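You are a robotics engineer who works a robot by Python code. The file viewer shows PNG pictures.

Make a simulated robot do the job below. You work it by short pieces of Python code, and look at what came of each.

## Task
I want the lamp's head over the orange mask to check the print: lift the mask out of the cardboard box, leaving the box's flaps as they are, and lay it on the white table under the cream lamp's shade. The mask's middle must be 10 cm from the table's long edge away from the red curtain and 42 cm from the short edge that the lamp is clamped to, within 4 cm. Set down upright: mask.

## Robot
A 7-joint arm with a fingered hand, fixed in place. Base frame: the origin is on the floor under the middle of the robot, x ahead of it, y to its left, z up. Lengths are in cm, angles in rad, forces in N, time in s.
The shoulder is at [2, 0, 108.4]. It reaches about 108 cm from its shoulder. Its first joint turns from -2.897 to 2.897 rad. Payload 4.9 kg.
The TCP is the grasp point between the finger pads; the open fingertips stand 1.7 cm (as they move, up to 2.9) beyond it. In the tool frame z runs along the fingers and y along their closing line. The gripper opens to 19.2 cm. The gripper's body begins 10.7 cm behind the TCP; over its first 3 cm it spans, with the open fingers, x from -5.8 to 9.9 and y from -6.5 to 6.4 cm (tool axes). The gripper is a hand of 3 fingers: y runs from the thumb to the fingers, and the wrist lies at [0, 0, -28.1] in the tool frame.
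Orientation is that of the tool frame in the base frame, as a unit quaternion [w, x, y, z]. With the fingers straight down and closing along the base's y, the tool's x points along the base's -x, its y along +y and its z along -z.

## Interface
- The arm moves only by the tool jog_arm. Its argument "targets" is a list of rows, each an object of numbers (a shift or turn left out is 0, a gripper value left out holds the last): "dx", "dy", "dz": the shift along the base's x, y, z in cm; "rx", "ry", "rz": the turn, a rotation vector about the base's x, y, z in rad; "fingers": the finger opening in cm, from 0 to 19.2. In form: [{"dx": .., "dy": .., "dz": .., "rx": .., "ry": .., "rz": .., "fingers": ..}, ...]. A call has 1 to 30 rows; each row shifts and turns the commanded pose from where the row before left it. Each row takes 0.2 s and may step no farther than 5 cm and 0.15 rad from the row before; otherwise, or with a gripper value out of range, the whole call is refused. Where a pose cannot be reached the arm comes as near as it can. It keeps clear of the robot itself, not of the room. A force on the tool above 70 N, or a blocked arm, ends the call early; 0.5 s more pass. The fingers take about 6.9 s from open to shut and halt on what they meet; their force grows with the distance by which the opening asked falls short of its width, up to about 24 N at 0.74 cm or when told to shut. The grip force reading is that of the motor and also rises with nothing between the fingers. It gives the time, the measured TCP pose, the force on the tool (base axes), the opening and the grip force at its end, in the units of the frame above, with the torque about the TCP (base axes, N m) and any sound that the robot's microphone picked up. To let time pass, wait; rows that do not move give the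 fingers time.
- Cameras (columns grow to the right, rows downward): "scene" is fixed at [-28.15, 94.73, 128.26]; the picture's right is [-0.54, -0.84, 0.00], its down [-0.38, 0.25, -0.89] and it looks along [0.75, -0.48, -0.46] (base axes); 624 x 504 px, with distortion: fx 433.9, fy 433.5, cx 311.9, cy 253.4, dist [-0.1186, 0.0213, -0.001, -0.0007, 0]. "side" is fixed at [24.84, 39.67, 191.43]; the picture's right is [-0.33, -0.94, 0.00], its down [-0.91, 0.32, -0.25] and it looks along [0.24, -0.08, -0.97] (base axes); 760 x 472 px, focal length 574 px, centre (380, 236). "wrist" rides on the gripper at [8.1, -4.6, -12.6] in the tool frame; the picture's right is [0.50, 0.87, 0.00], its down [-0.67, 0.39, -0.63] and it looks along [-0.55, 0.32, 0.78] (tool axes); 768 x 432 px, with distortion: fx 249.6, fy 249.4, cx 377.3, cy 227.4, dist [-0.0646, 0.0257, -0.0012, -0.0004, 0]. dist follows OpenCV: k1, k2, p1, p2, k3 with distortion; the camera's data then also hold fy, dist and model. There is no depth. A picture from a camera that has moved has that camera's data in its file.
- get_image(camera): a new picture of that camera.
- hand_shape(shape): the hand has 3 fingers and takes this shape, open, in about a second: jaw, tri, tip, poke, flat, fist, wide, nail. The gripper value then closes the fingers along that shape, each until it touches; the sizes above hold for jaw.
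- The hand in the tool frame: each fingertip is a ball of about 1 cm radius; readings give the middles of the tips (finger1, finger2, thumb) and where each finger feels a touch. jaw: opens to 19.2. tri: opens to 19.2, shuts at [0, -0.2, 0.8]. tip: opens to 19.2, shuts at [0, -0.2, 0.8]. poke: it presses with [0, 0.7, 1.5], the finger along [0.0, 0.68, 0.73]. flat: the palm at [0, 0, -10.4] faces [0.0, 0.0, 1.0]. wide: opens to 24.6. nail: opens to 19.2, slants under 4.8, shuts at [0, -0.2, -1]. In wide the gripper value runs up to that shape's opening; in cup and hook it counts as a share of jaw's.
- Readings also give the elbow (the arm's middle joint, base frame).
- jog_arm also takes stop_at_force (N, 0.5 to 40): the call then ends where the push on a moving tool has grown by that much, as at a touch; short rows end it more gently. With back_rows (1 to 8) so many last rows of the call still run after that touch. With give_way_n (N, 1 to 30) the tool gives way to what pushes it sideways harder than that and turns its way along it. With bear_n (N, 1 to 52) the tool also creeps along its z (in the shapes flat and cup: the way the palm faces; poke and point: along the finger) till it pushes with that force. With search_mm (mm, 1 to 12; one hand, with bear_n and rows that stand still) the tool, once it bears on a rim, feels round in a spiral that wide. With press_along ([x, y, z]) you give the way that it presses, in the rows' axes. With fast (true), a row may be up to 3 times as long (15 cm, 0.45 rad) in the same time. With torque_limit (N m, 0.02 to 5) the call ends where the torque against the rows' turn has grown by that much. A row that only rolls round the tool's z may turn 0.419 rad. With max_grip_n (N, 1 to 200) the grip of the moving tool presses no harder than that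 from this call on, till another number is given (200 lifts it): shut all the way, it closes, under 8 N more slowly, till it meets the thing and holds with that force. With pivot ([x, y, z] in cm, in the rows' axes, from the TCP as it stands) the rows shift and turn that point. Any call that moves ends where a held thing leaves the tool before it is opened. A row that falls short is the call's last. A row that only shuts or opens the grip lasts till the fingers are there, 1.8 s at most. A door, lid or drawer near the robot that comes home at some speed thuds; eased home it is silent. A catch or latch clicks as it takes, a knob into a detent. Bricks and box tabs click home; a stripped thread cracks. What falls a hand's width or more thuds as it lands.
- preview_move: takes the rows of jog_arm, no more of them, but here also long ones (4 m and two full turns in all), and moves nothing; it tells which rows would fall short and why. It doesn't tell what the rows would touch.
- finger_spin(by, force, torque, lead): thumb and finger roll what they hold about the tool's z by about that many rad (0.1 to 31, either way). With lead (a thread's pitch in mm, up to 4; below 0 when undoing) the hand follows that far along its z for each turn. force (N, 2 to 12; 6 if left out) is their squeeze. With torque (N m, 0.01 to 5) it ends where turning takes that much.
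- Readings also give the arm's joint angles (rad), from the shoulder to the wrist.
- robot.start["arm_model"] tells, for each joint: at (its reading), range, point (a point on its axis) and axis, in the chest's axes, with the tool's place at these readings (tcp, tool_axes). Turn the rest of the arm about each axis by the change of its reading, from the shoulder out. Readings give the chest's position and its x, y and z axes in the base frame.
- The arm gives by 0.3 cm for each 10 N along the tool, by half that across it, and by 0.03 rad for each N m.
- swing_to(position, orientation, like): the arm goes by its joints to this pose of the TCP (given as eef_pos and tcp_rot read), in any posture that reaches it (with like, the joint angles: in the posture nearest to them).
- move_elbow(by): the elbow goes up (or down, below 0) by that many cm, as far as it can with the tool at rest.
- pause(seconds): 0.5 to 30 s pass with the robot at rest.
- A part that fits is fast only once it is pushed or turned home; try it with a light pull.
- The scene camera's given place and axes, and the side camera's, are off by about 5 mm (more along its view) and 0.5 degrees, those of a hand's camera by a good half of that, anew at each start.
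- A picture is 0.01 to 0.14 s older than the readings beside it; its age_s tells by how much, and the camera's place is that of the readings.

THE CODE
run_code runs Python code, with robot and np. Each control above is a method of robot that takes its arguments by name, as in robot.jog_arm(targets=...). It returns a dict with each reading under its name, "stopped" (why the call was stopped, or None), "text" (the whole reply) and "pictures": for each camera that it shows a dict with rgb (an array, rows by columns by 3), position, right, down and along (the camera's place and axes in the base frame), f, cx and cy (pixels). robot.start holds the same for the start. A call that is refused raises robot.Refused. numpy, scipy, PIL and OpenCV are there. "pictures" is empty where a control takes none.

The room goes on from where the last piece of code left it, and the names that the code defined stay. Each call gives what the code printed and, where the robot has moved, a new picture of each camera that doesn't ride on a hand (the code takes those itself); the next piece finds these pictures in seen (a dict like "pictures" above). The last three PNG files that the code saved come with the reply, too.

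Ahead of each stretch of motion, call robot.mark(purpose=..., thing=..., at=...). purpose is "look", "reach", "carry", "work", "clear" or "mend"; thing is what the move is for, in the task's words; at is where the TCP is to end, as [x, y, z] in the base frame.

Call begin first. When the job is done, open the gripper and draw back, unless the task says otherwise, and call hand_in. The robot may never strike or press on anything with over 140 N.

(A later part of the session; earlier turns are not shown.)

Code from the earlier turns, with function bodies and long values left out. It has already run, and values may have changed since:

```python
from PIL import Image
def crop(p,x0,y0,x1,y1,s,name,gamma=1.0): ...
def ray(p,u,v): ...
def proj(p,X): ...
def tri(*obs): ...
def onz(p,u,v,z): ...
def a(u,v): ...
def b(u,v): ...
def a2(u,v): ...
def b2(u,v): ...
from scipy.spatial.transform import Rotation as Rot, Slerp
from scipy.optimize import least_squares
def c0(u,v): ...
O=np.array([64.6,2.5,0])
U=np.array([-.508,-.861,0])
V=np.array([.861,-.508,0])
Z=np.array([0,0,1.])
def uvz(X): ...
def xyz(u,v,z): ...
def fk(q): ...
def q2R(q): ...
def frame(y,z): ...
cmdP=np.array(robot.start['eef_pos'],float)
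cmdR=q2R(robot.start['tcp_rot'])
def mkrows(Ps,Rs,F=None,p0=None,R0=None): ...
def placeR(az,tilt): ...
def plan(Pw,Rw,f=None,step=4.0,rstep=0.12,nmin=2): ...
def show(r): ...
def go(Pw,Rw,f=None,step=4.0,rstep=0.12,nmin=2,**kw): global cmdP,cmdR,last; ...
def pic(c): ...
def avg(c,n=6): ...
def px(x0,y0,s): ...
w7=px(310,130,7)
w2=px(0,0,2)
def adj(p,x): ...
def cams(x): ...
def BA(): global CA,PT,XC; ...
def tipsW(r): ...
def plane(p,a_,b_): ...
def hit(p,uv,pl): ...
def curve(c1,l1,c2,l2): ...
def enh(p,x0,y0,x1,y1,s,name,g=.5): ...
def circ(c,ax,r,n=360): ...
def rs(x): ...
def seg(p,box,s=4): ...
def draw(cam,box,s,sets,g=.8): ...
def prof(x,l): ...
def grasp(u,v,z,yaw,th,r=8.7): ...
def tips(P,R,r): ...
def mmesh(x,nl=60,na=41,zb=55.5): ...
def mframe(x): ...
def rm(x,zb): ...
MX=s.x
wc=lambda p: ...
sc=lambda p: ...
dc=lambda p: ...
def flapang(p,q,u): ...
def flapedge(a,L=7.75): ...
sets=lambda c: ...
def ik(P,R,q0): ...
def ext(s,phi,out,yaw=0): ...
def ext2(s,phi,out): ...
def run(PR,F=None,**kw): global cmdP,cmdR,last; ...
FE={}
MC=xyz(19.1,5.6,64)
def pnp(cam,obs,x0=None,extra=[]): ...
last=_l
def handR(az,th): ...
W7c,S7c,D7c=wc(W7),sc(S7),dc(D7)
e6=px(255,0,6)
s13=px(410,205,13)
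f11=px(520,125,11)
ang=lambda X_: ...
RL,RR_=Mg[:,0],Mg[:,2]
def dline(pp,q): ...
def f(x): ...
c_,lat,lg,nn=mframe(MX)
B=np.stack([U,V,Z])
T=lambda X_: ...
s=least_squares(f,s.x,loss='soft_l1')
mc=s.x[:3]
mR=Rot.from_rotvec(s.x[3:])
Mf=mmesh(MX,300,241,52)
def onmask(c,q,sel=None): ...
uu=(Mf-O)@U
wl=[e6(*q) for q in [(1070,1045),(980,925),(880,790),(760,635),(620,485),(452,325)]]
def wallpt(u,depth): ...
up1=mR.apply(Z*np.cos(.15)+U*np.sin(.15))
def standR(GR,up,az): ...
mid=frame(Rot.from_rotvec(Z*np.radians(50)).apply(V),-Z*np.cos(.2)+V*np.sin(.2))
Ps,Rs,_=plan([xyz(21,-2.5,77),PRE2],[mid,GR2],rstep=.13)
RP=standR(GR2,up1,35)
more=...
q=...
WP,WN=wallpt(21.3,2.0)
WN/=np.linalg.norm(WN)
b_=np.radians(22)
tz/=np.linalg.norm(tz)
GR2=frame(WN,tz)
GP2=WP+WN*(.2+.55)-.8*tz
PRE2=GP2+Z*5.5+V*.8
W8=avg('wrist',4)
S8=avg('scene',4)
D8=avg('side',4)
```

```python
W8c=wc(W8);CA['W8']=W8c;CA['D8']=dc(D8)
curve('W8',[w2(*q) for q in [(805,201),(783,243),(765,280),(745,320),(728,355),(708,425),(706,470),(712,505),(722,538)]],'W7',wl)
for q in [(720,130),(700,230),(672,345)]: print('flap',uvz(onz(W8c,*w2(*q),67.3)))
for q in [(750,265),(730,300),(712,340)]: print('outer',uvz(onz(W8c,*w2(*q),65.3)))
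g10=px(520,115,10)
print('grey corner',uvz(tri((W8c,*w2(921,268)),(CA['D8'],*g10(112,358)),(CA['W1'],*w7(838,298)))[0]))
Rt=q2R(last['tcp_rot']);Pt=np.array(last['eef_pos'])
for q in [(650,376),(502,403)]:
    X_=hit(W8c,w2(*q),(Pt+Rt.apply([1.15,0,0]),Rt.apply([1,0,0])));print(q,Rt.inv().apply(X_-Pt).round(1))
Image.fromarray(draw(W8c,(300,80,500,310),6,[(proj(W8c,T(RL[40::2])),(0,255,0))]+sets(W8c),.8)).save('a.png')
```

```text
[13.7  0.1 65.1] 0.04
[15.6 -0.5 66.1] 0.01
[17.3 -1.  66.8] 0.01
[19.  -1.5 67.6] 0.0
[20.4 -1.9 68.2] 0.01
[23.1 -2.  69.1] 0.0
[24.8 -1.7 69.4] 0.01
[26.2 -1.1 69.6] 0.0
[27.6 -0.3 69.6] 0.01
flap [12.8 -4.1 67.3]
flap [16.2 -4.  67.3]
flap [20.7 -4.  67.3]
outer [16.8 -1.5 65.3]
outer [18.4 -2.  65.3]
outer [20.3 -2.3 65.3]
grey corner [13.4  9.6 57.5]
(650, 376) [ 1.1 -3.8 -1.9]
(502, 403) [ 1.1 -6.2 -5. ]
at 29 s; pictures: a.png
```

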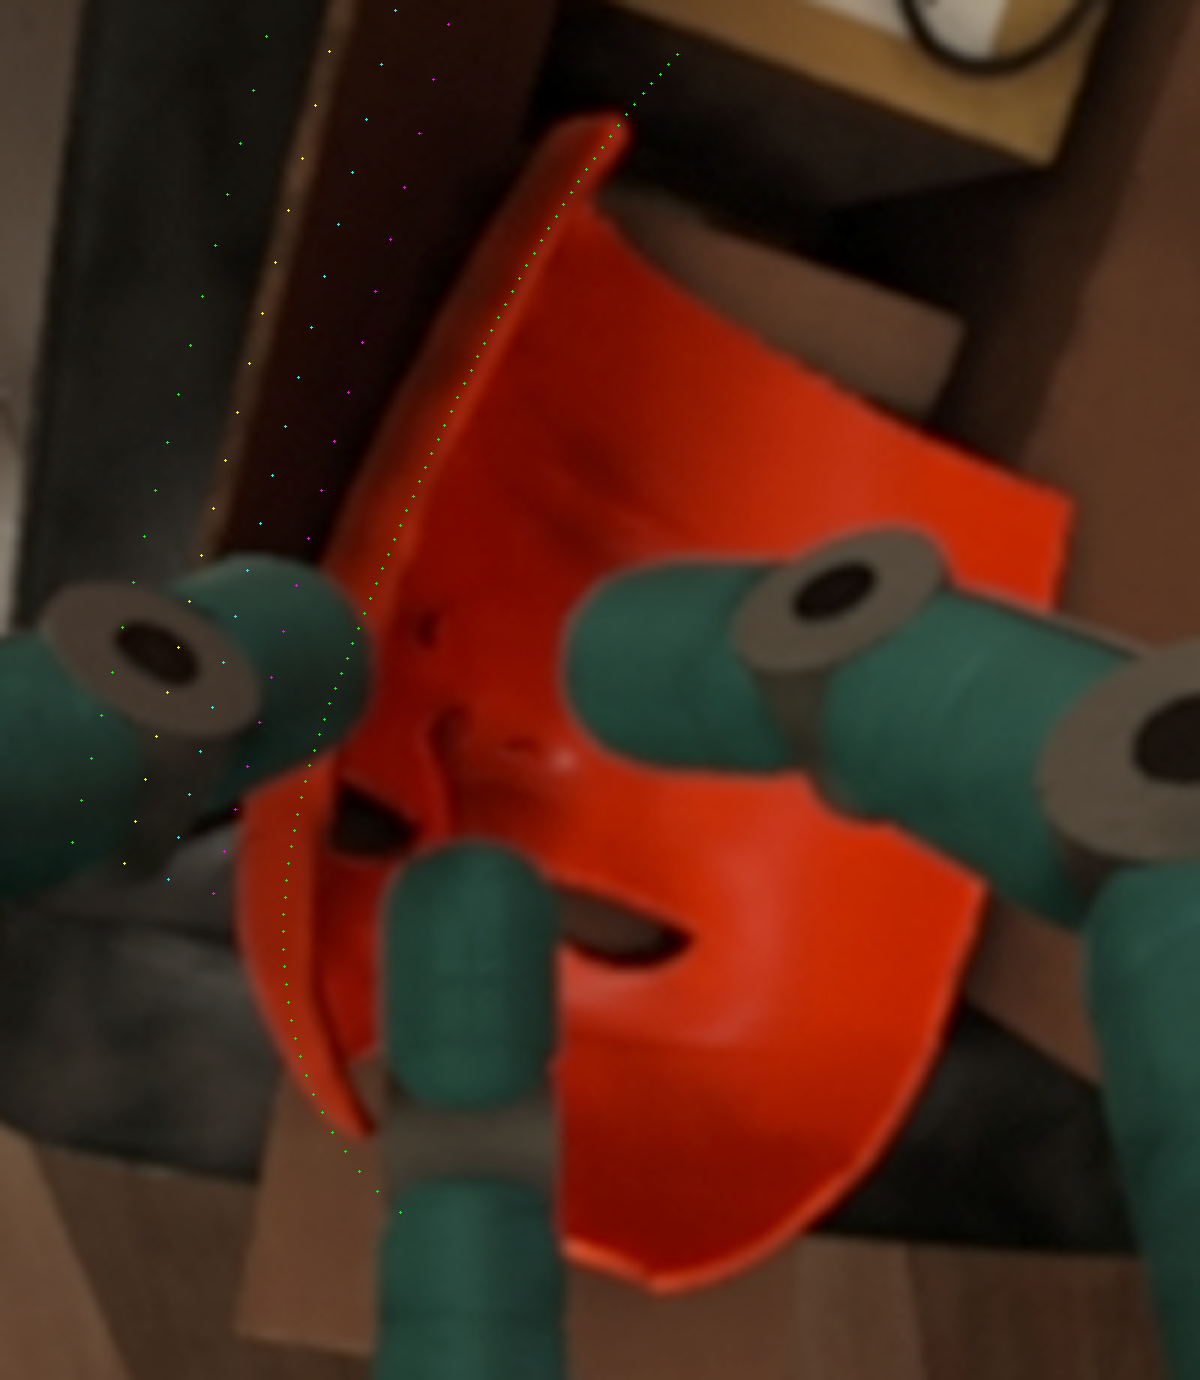

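```python
p0=cmdP.copy()
PR=[(p0+V*dv+Z*dz,cmdR) for dv,dz in [(0,-.5),(0,-1.5),(0,-2.5),(-.03,-3.4),(-.15,-3.9),(-.3,-4.4),(-.47,-4.9),(-.58,-5.3),(-.62,-5.5)]]
robot.mark(purpose='mend',thing='orange mask',at=PR[-1][0].tolist())
run(PR,stop_at_force=5);print(cmdP,uvz(tipsW(last)))
W9=avg('wrist',4);S9=avg('scene',3)
Image.fromarray(draw(wc(W9),(260,20,560,370),4,[(proj(wc(W9),T(RL[40::2])),(0,255,0))]+sets(wc(W9)),.8)).save('a.png')
crop(S9,410,185,500,270,12,'b.png',.9)
```

```text
time: 32.1
eef_pos: [52.09, -15.47, 67.33]
tcp_rot: [-0.084, 0.899, 0.397, 0.164]
ft_force: [0.4, -0.9, 0.2]
ft_torque: [-0.02, 0.0, 0.01]
gripper_width: 2.67
finger_force: 0.0
shape: jaw
fingertips: [[1.93, 1.15, 0.68], [-1.86, 1.19, 0.73], [0.04, -2.28, 0.75]]
joint angles: [0.391, 0.754, 0.105, 1.756, 0.747, 0.539, -0.3]
elbow: [28.53, -10.76, 130.34]
joints allow a turn about the tool's z of: [3.316, -2.618]
chest position: [0.11, -0.1, 108.4]
chest axes: [[1.0, -0.0002, -0.0001], [0.0002, 1.0, 0.0], [0.0001, 0.0, 1.0]]
[ 52.04 -15.37  67.2 ] [[20.1 -0.1 67.4]
 [23.5 -0.8 66. ]
 [21.1 -3.8 66.7]]
at 32 s; pictures: scene, side, a.png, b.png
```

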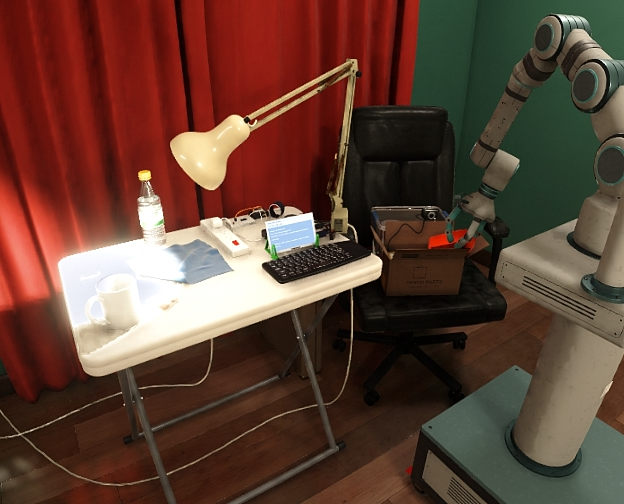

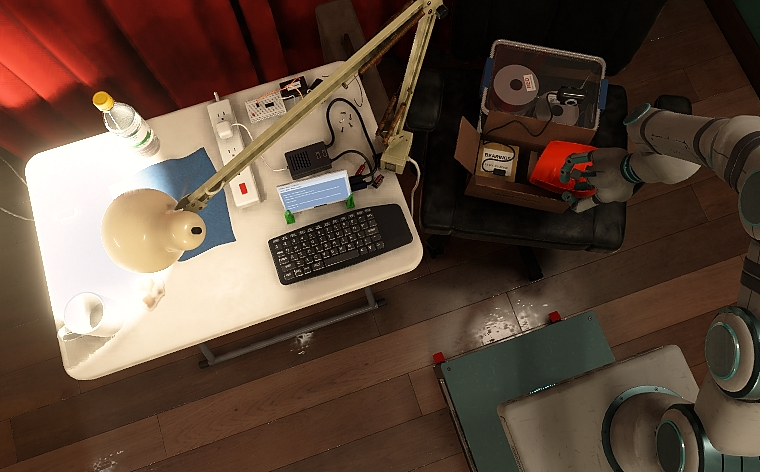

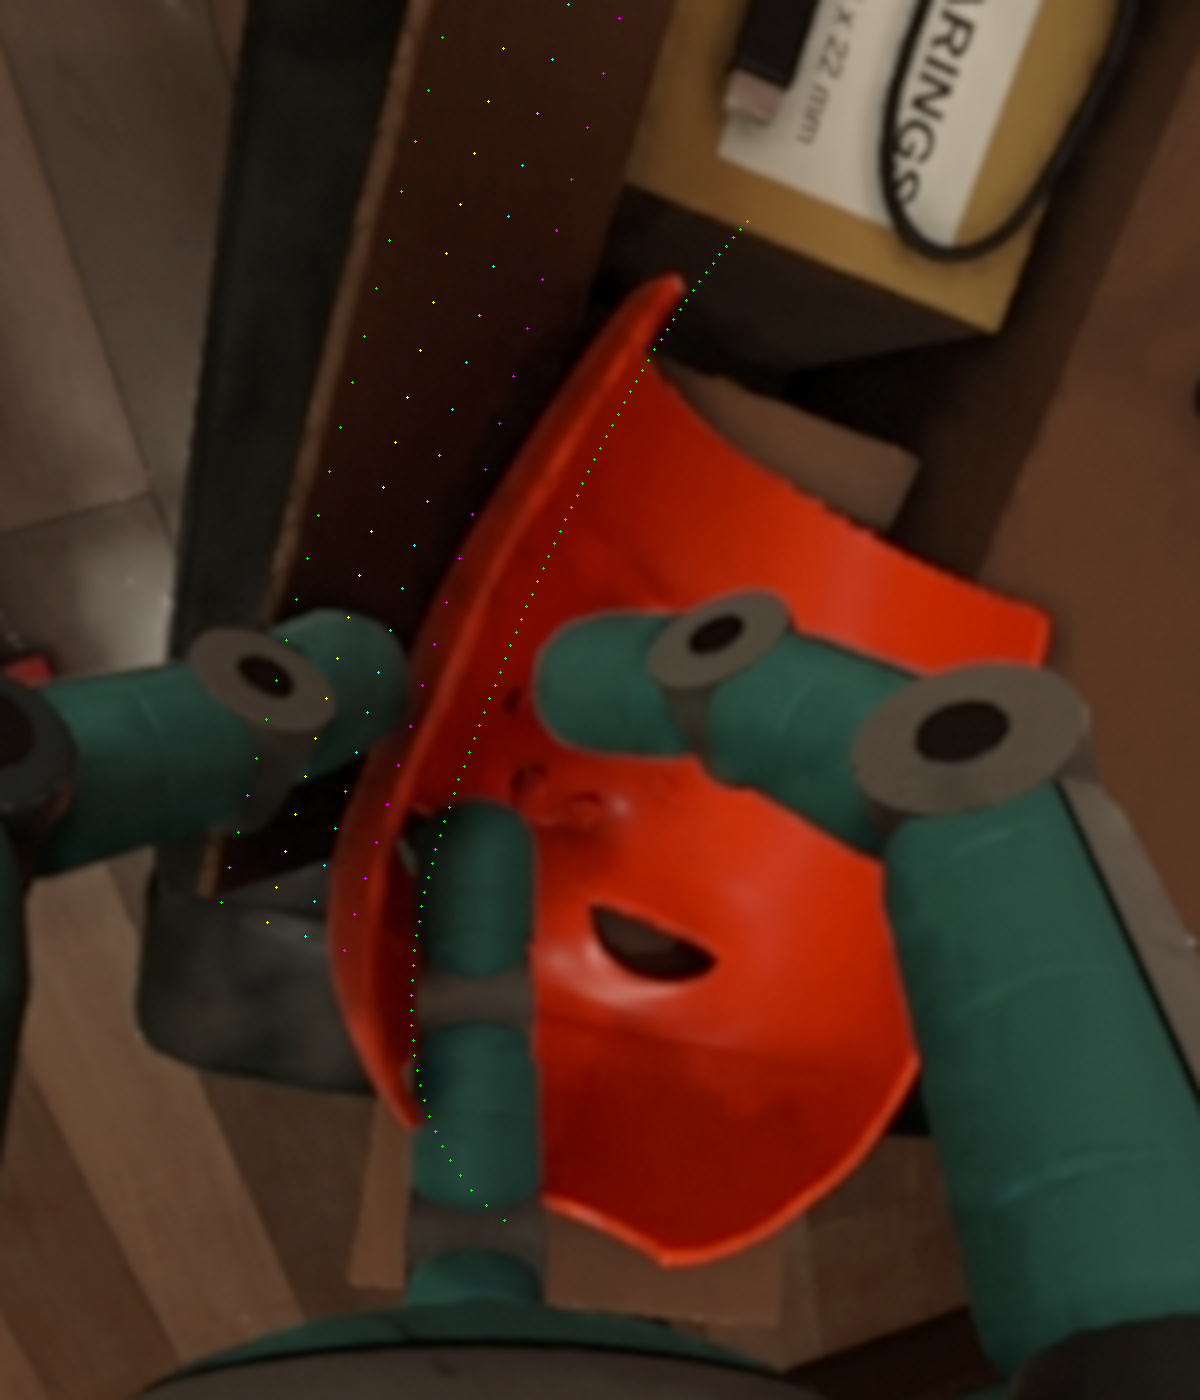

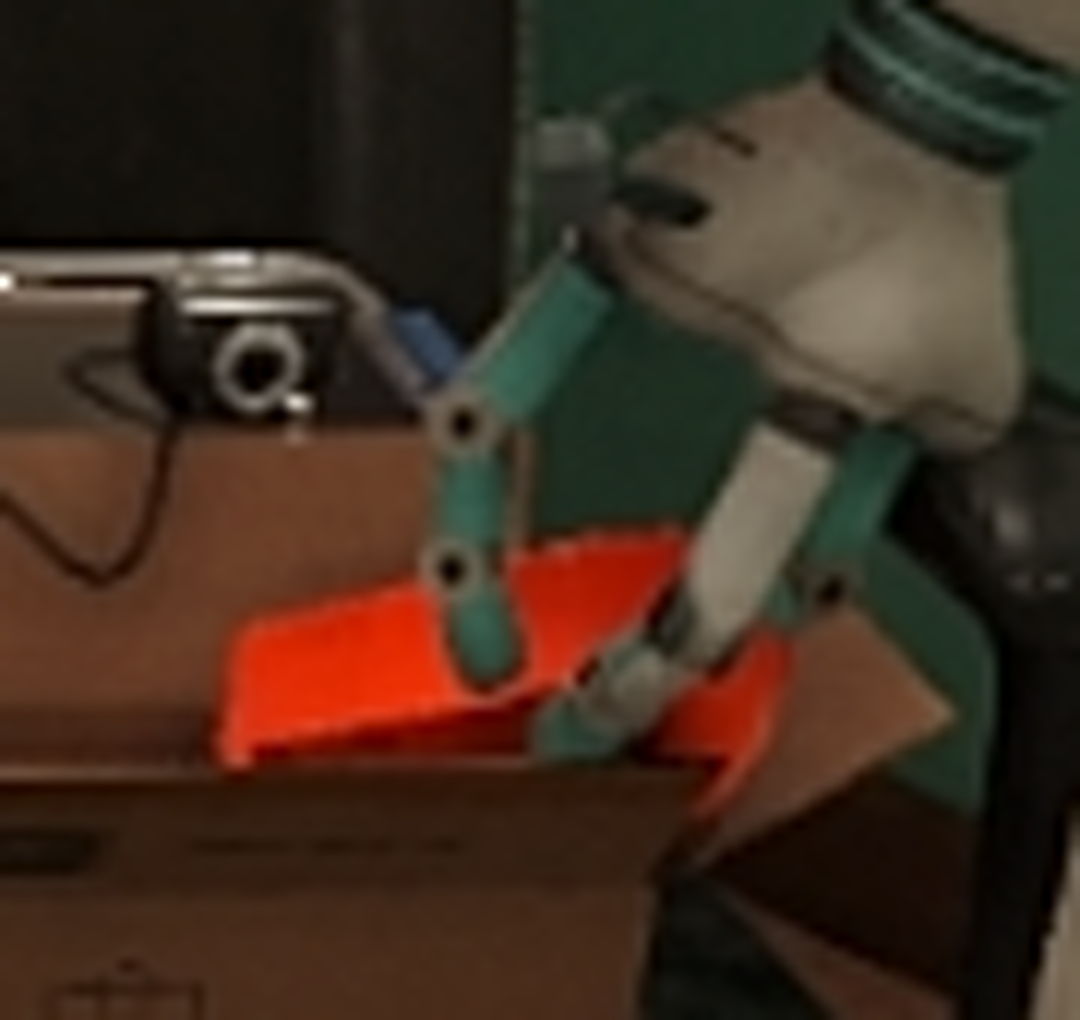

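```python
h4=px(260,20,4);t12=px(410,185,12)
FE['cF']=mR.inv().apply(tri((W7c,*e6(722,863)),(D7c,*f11(320,195)),(W8c,*w2(957,325)))[0]-mc)+MC
FE['cN']=mR.inv().apply(tri((W7c,*e6(1070,1045)),(CA['D8'],*g10(150,618)),(W8c,*w2(806,199)))[0]-mc)+MC
print(uvz(FE['cF']),uvz(FE['cN']))
def fit(obs,mc,mR):
    def f(x):
        R=Rot.from_rotvec(x[3:])*mR
        return np.concatenate([(proj(c,R.apply(FE[n]-MC)+x[:3])[0]-q)*w for c,n,q,w in obs])
    s=least_squares(f,np.r_[mc,0,0,0],loss='soft_l1');print('res',s.fun.round(1),'shift',B@(s.x[:3]-mc),'rot',np.degrees(B@s.x[3:]))
    return s.x[:3],Rot.from_rotvec(s.x[3:])*mR
mc8,mR8=fit([(W8c,'cF',w2(957,325),.5),(W8c,'cN',w2(806,199),.5),(W8c,'eRo',w2(832,473),.5),(W8c,'hornR',w2(820,590),.5),(W8c,'hornL',w2(723,539),.5),(D7c,'cF',f11(320,195),1)],mc,mR)
W9c=wc(W9)
mc9,mR9=fit([(W9c,n,h4(*q),.5) for n,q in dict(eRi=(592,905),eRo=(718,960),hornR=(668,1265),cN=(680,275),cF=(1048,620)).items()]+[(sc(S9),'cF',t12(240,632),1),(sc(S9),'cN',t12(250,757),1)],mc,mR)
T9=lambda X_:mR9.apply(X_-MC)+mc9
print(uvz(T9(RL[90::14])).tolist())
Rt=q2R(last['tcp_rot']);Pt=np.array(last['eef_pos'])
print(Rt.inv().apply(T9(RL[90::14])-Pt).round(1).tolist())
Xt=Rt.inv().apply(T9(Mf)-Pt)
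for x_ in [-2,-1,0,1,2]:
    print(x_,[Xt[(np.hypot(Xt[:,0]-x_,Xt[:,2]-z_)+10*(Xt[:,1]>3)).argmin()].round(1).tolist() for z_ in [0,.8,1.6]])
```

```text
[23.6  6.7 55.8] [12.6  5.3 57.4]
res [-0.2  0.1 -0.5 -0.1 -0.2  0.1 -0.7  0.3  0.8 -0.1 -0.3 -1.4] shift [-0.06  0.17  0.25] rot [ 0.57 -2.21  0.61]
res [-0.2  0.2  0.   0.2 -0.1 -0.   0.   0.4 -0.1 -0.5 -0.4 -0.3 -0.9 -0.3] shift [-0.05  0.15  0.03] rot [ 7.59 -4.15 -1.32]
[[16.7, -1.4, 66.1], [18.0, -1.9, 66.6], [19.3, -2.2, 67.2], [20.7, -2.6, 67.7], [22.0, -2.9, 68.3], [23.4, -3.0, 68.8], [24.9, -2.7, 69.2], [26.7, -1.8, 69.5]]
[[4.3, -0.8, 3.0], [3.2, -1.0, 2.0], [2.1, -1.1, 1.0], [1.0, -1.2, -0.0], [-0.1, -1.2, -1.0], [-1.2, -1.0, -2.0], [-2.4, -0.4, -2.9], [-3.7, 0.7, -3.7]]
-2 [[-2.0, -1.3, -0.0], [-2.0, -1.2, 0.8], [-2.0, -1.1, 1.6]]
-1 [[-1.0, -1.3, -0.0], [-1.0, -1.3, 0.8], [-1.0, -1.3, 1.6]]
0 [[0.0, -1.3, 0.0], [0.0, -1.3, 0.8], [-0.0, -1.3, 1.6]]
1 [[1.0, -1.2, -0.0], [1.0, -1.2, 0.8], [1.0, -1.3, 1.6]]
2 [[1.6, -1.1, 0.5], [2.0, -1.1, 0.9], [1.9, -1.2, 1.6]]
at 32 s; pictures: none, as the robot has not moved
```

```python
p0=cmdP.copy();dd=cmdR.apply([-.67,0,.74])
PR=[(p0+dd*k,cmdR) for k in [.2,.5,.7,.7,.7,.7,.7]]
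robot.mark(purpose='mend',thing='orange mask',at=PR[-1][0].tolist())
run(PR,F=[2.1,2.1,2.1,0,0,0,0],max_grip_n=20);print(cmdP,uvz(tipsW(last)))
W10=avg('wrist',4);S10=avg('scene',3)
Image.fromarray(draw(wc(W10),(260,20,560,370),4,sets(wc(W10)),.8)).save('a.png')
crop(S10,410,185,500,270,12,'b.png',.9)
```

```text
time: 33.9
eef_pos: [51.74, -15.45, 66.62]
tcp_rot: [-0.089, 0.897, 0.4, 0.166]
ft_force: [-1.6, 3.0, 0.8]
mean force: [-1.95, 3.66, 1.22]
ft_torque: [0.11, 0.1, 0.26]
gripper_width: 2.05
finger_force: 20.1
shape: jaw
fingertips: [[0.71, 0.17, 0.09], [-0.65, 0.49, 0.24], [0.02, -1.64, 0.62]]
touch: [-, [-4.2, 1.41, -3.66], [-0.01, -0.97, 0.59]]
joint angles: [0.398, 0.771, 0.113, 1.744, 0.759, 0.543, -0.33]
elbow: [28.91, -11.31, 129.74]
joints allow a turn about the tool's z of: [3.316, -2.618]
chest position: [0.1, -0.1, 108.4]
chest axes: [[1.0, -0.0002, 0.0], [0.0002, 1.0, 0.0], [0.0, 0.0, 1.0]]
[ 51.87 -15.55  66.54] [[21.3 -1.6 66.8]
 [22.6 -1.6 66.1]
 [21.4 -3.5 66.1]]
at 34 s; pictures: scene, side, a.png, b.png
```

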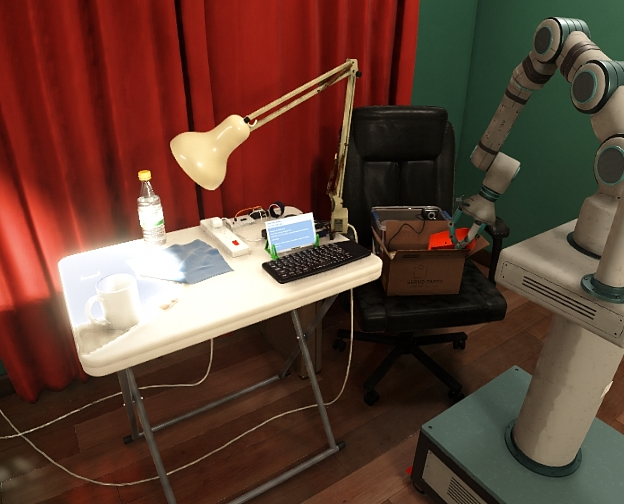

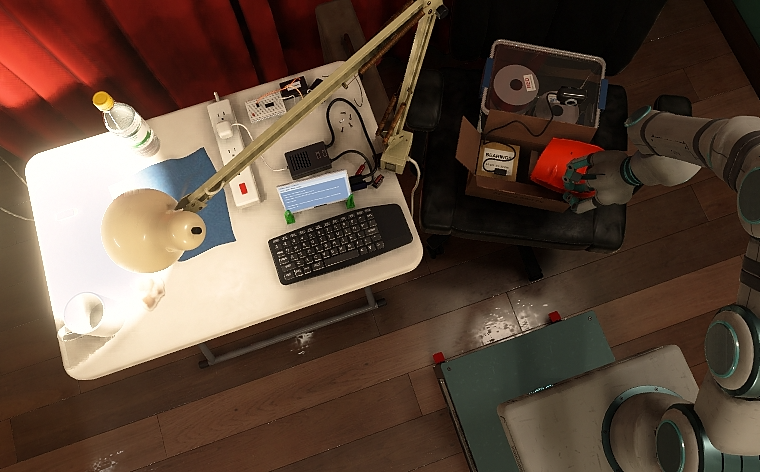

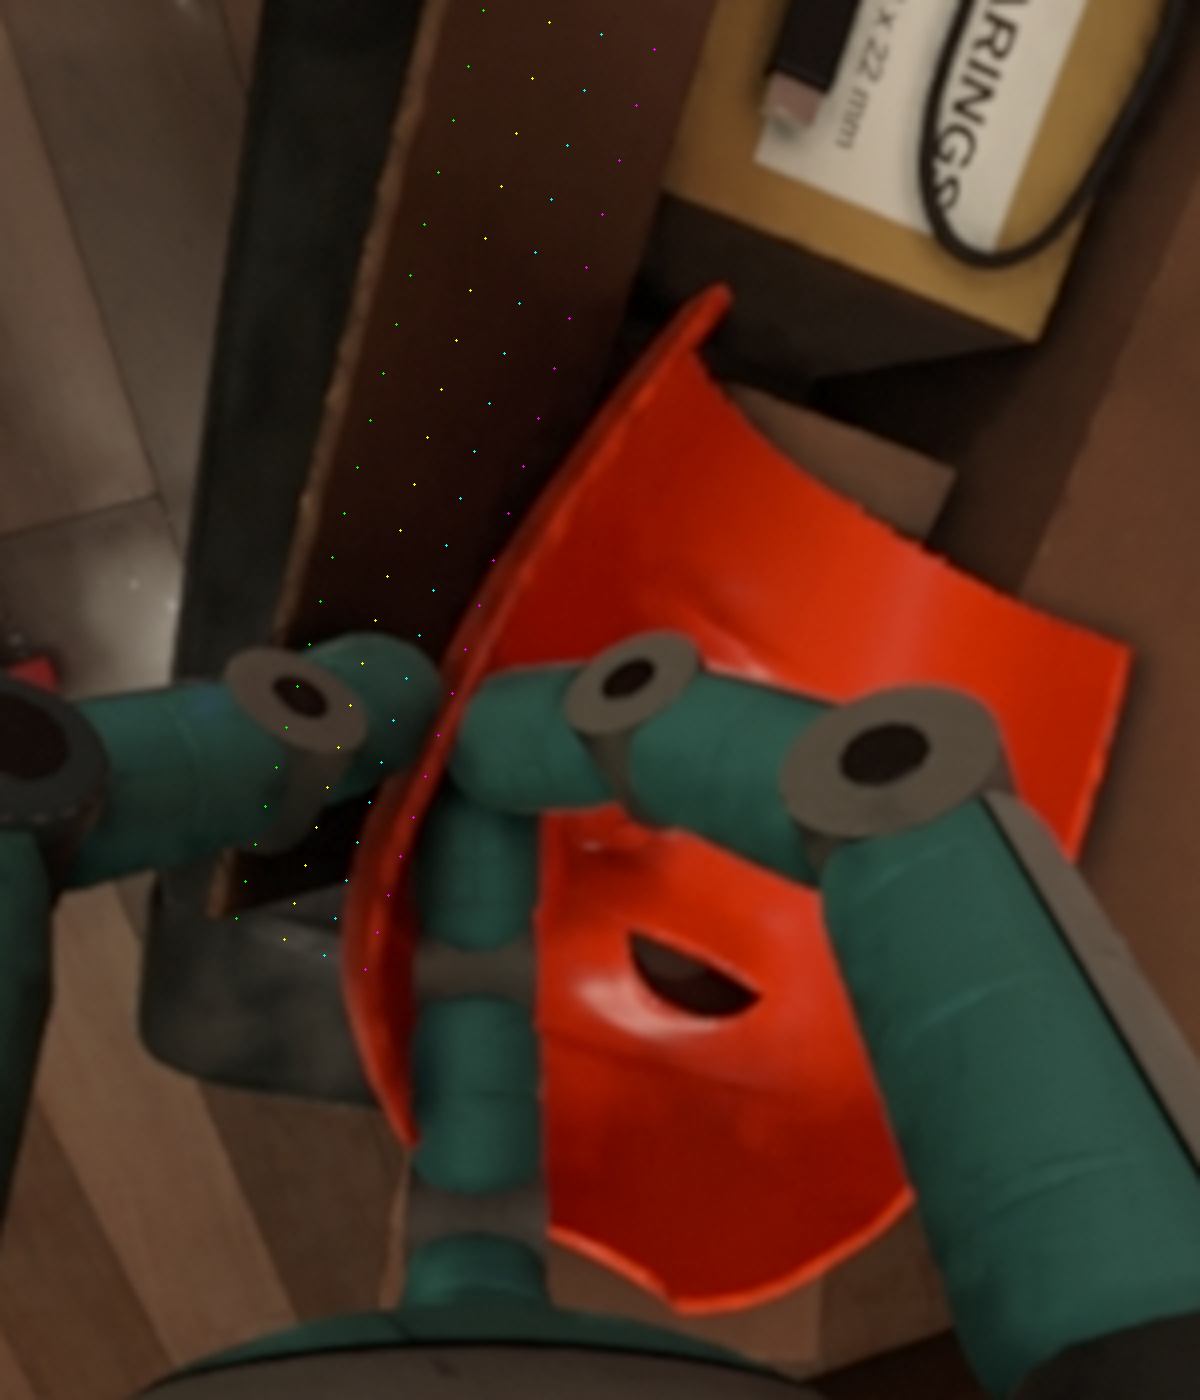

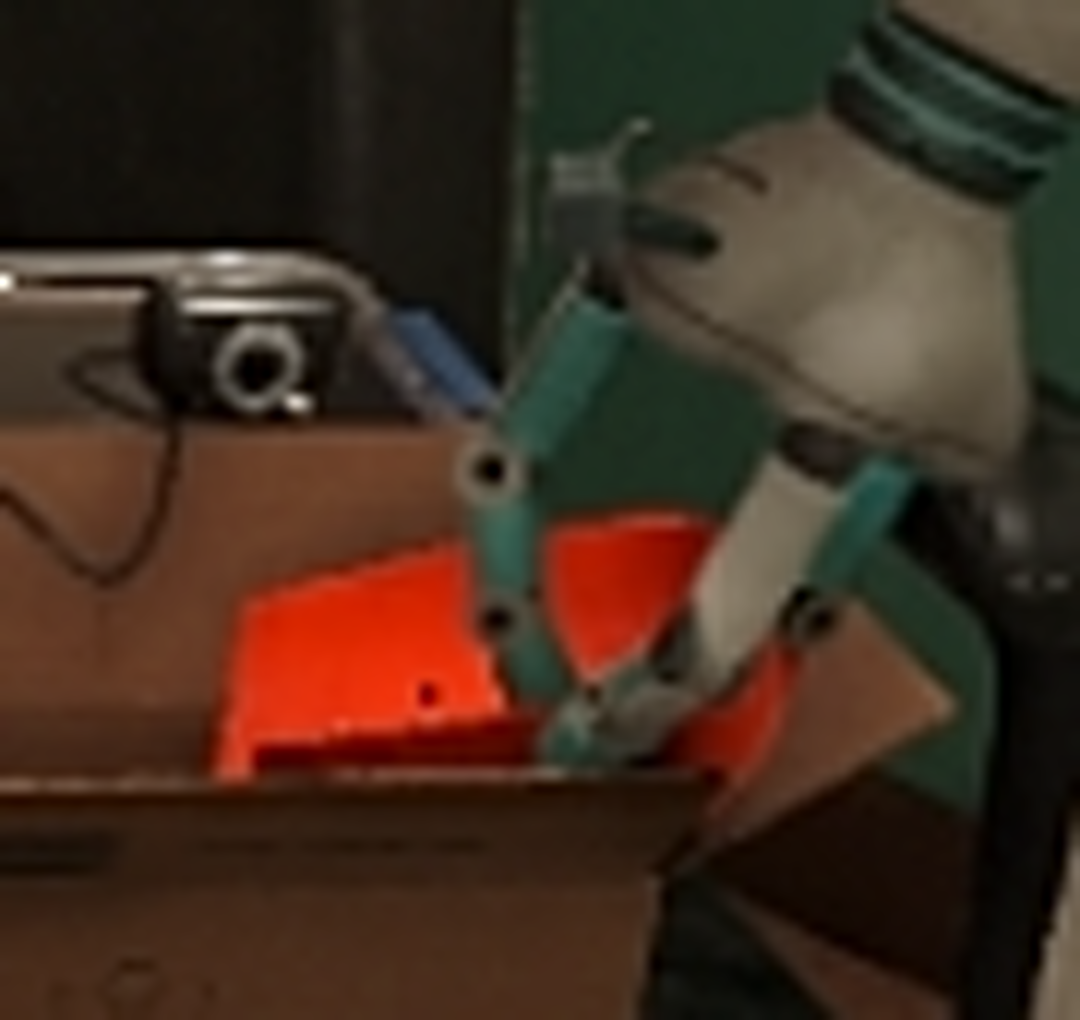

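```python
p0=cmdP.copy()
PR=[(p0+Z*dz-V*dv,cmdR) for dz,dv in [(.3,.1),(.8,.2),(1.5,.25),(2.3,.25),(3.1,.25),(3.7,.25),(4,.25)]]
robot.mark(purpose='carry',thing='orange mask',at=[54,58,83])
run(PR);print(cmdP,uvz(tipsW(last)))
W11=avg('wrist',4);S11=avg('scene',3)
Image.fromarray(draw(wc(W11),(260,20,560,370),4,sets(wc(W11)),.8)).save('a.png')
crop(S11,410,185,500,270,12,'b.png',.9)
```

```text
time: 35.8
eef_pos: [51.56, -15.33, 70.6]
tcp_rot: [-0.085, 0.899, 0.397, 0.167]
ft_force: [-0.1, -0.1, -0.9]
ft_torque: [0.08, 0.03, 0.0]
gripper_width: 1.92
finger_force: 19.9
shape: jaw
fingertips: [[0.61, 0.43, 0.1], [-0.84, 0.39, 0.13], [0.01, -1.46, 0.57]]
touch: [-, [-4.28, 1.39, -3.78], [-0.09, -0.84, 0.47]]
joint angles: [0.391, 0.672, 0.098, 1.808, 0.714, 0.565, -0.262]
elbow: [26.64, -10.47, 132.59]
joints allow a turn about the tool's z of: [3.142, -2.793]
chest position: [0.11, -0.1, 108.4]
chest axes: [[1.0, -0.0002, -0.0001], [0.0002, 1.0, 0.0], [0.0001, 0.0, 1.0]]
[ 51.65 -15.42  70.54] [[21.5 -1.6 70.7]
 [22.8 -1.9 70.2]
 [21.5 -3.6 70.1]]
at 36 s; pictures: scene, side, a.png, b.png
```

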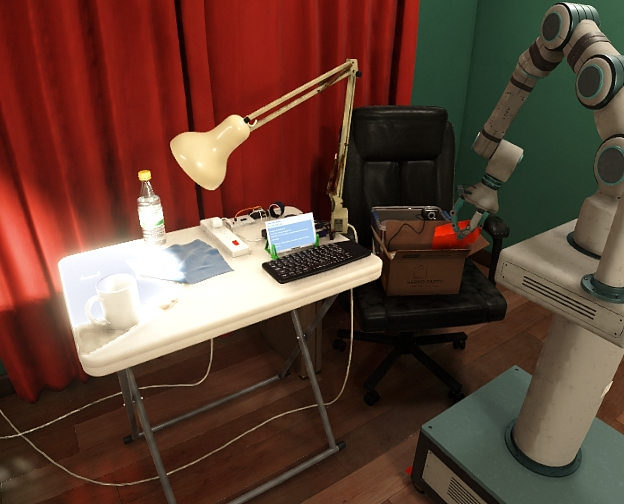

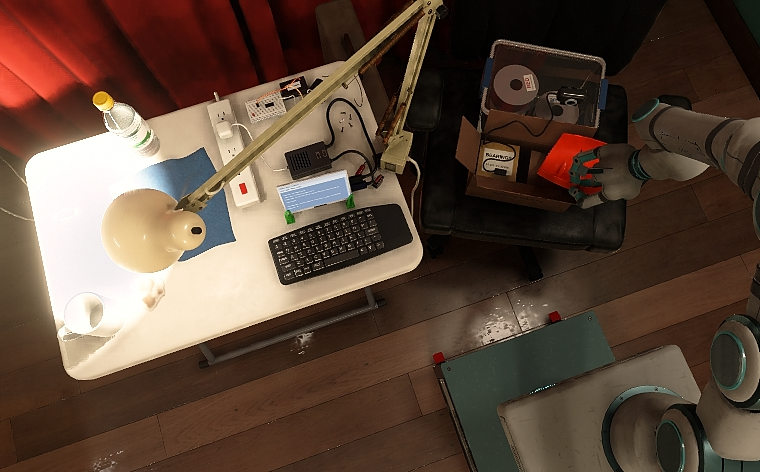

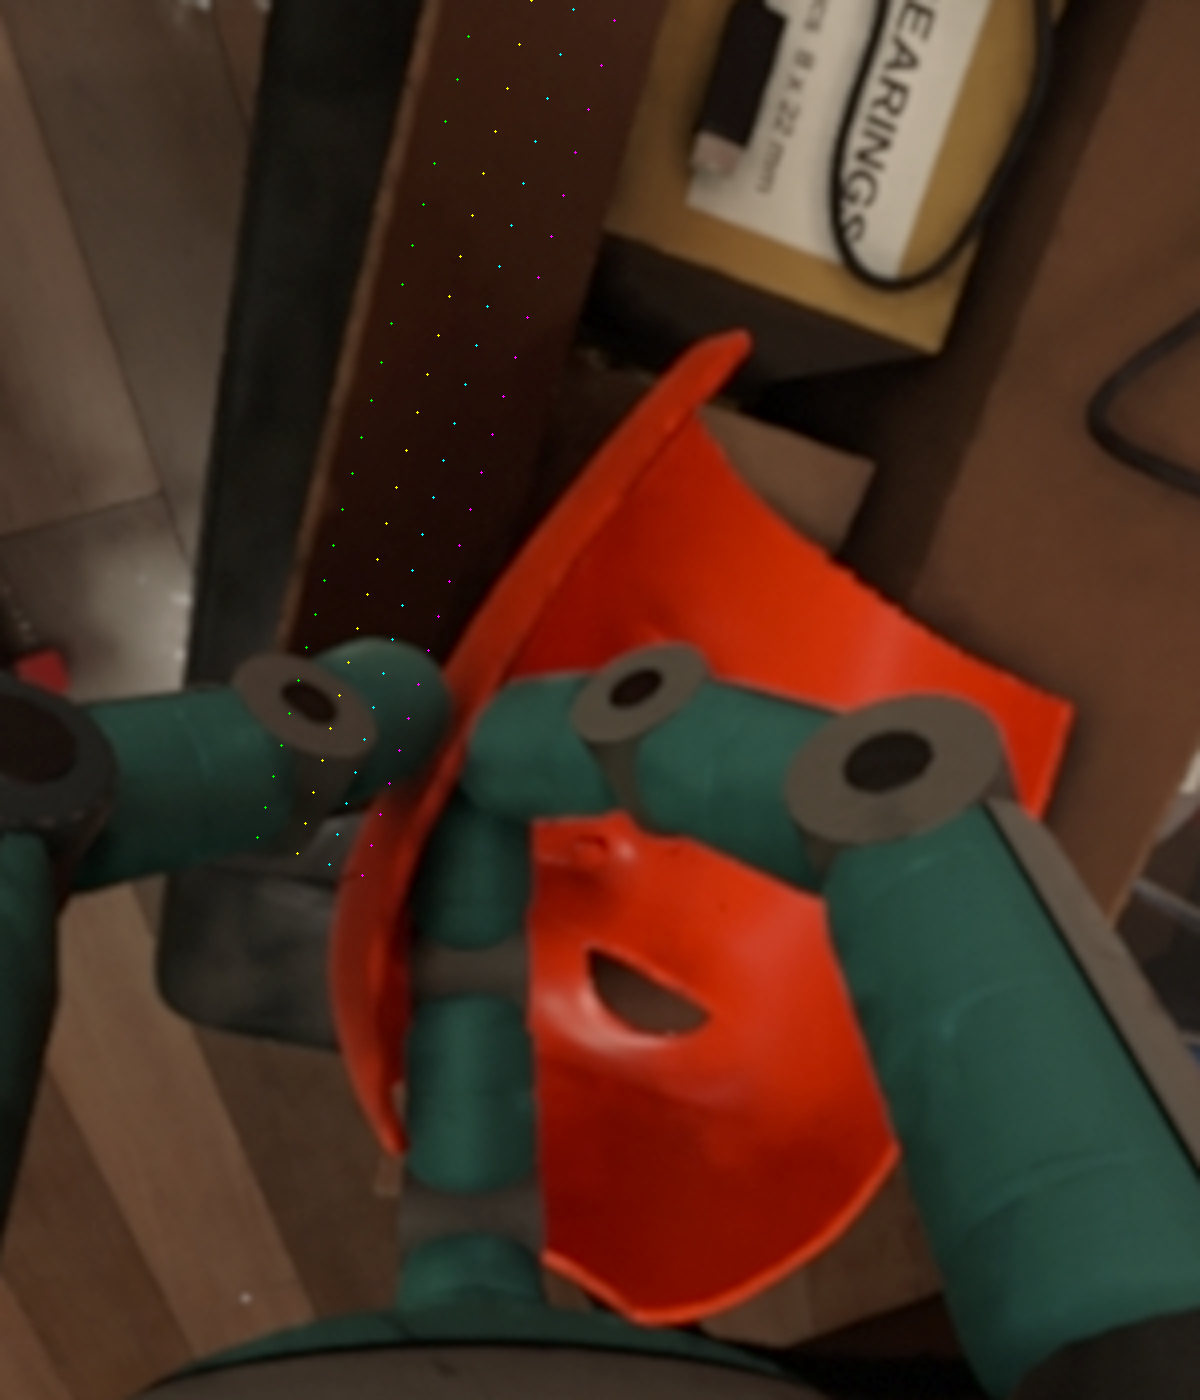

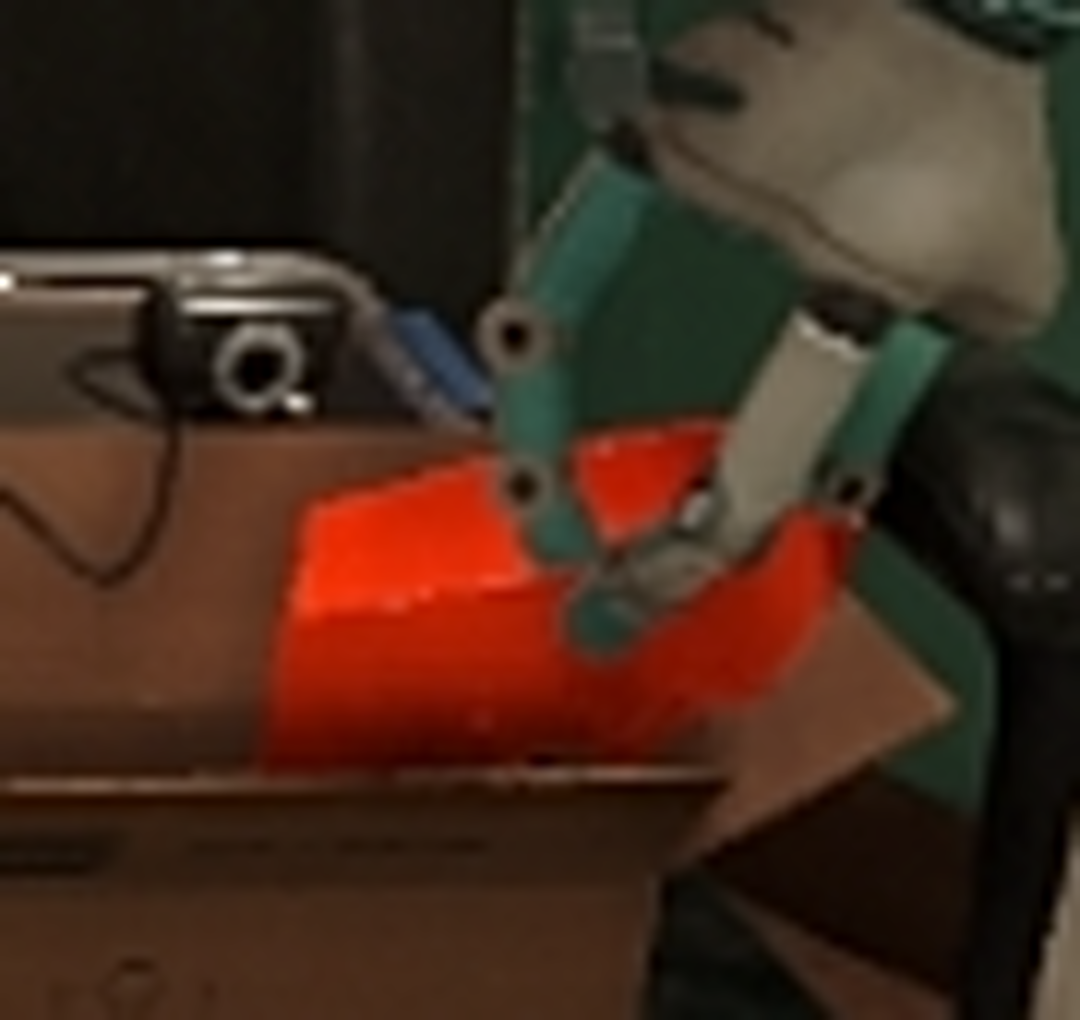

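```python
def inhand(mc,mR):
    Rt=q2R(last['tcp_rot']);Pt=np.array(last['eef_pos']);hc=Rt.inv().apply(mc-Pt);hR=Rt.inv()*mR
    print('in hand',hc,'up',hR.apply(UP),'tips on mask',uvz(mR.inv().apply(tipsW(last)-mc)+MC).tolist());return hc,hR
UP=Z*np.cos(.14)+U*np.sin(.14)
mc11,mR11=fit([(wc(W11),n,h4(*q),.5) for n,q in dict(eRi=(590,948),eRo=(712,1015),hornR=(640,1322),cN=(746,334),cF=(1072,710)).items()]+[(sc(S11),'cF',t12(305,505),1),(sc(S11),'cN',t12(298,618),1)],mc9+Z*3,mR9)
hc11,hR11=inhand(mc11,mR11);print(uvz(mR11.apply(FE['cF']-MC)+mc11))
go([cmdP+Z*8],[cmdR],step=1.8)
W12=avg('wrist',4);S12=avg('scene',3)
Image.fromarray(draw(wc(W12),(260,20,560,370),4,sets(wc(W12)),.8)).save('a.png')
crop(S12,410,165,500,250,12,'b.png',.9)
```

```text
res [-0.1  0.1 -0.1  0.  -0.2  0.2  0.   0.6 -0.  -0.8 -0.2 -0.3 -1.8 -0.2] shift [ 1.   -0.02  0.72] rot [ 0.81  1.36 -5.07]
in hand [-1.34  5.5   3.28] up [-0.93 -0.17 -0.33] tips on mask [[13.4, 8.2, 64.9], [13.9, 7.7, 66.2], [11.9, 7.2, 65.9]]
[18.3 11.2 67. ]
time: 37.6
eef_pos: [51.67, -15.54, 78.66]
tcp_rot: [-0.085, 0.899, 0.397, 0.167]
ft_force: [0.1, -0.5, -0.3]
ft_torque: [0.03, 0.02, 0.0]
gripper_width: 1.92
finger_force: 19.6
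shape: jaw
fingertips: [[0.61, 0.43, 0.1], [-0.84, 0.39, 0.13], [0.01, -1.46, 0.57]]
touch: [-, [-4.39, 1.39, -3.71], [-0.16, -0.81, 0.49]]
joint angles: [0.384, 0.511, 0.056, 1.885, 0.604, 0.663, -0.12]
elbow: [22.18, -8.19, 137.45]
joints allow a turn about the tool's z of: [3.142, -2.793]
chest position: [0.11, -0.1, 108.4]
chest axes: [[1.0, -0.0002, -0.0001], [0.0002, 1.0, 0.0], [0.0001, 0.0, 1.0]]
at 38 s; pictures: scene, side, a.png, b.png
```

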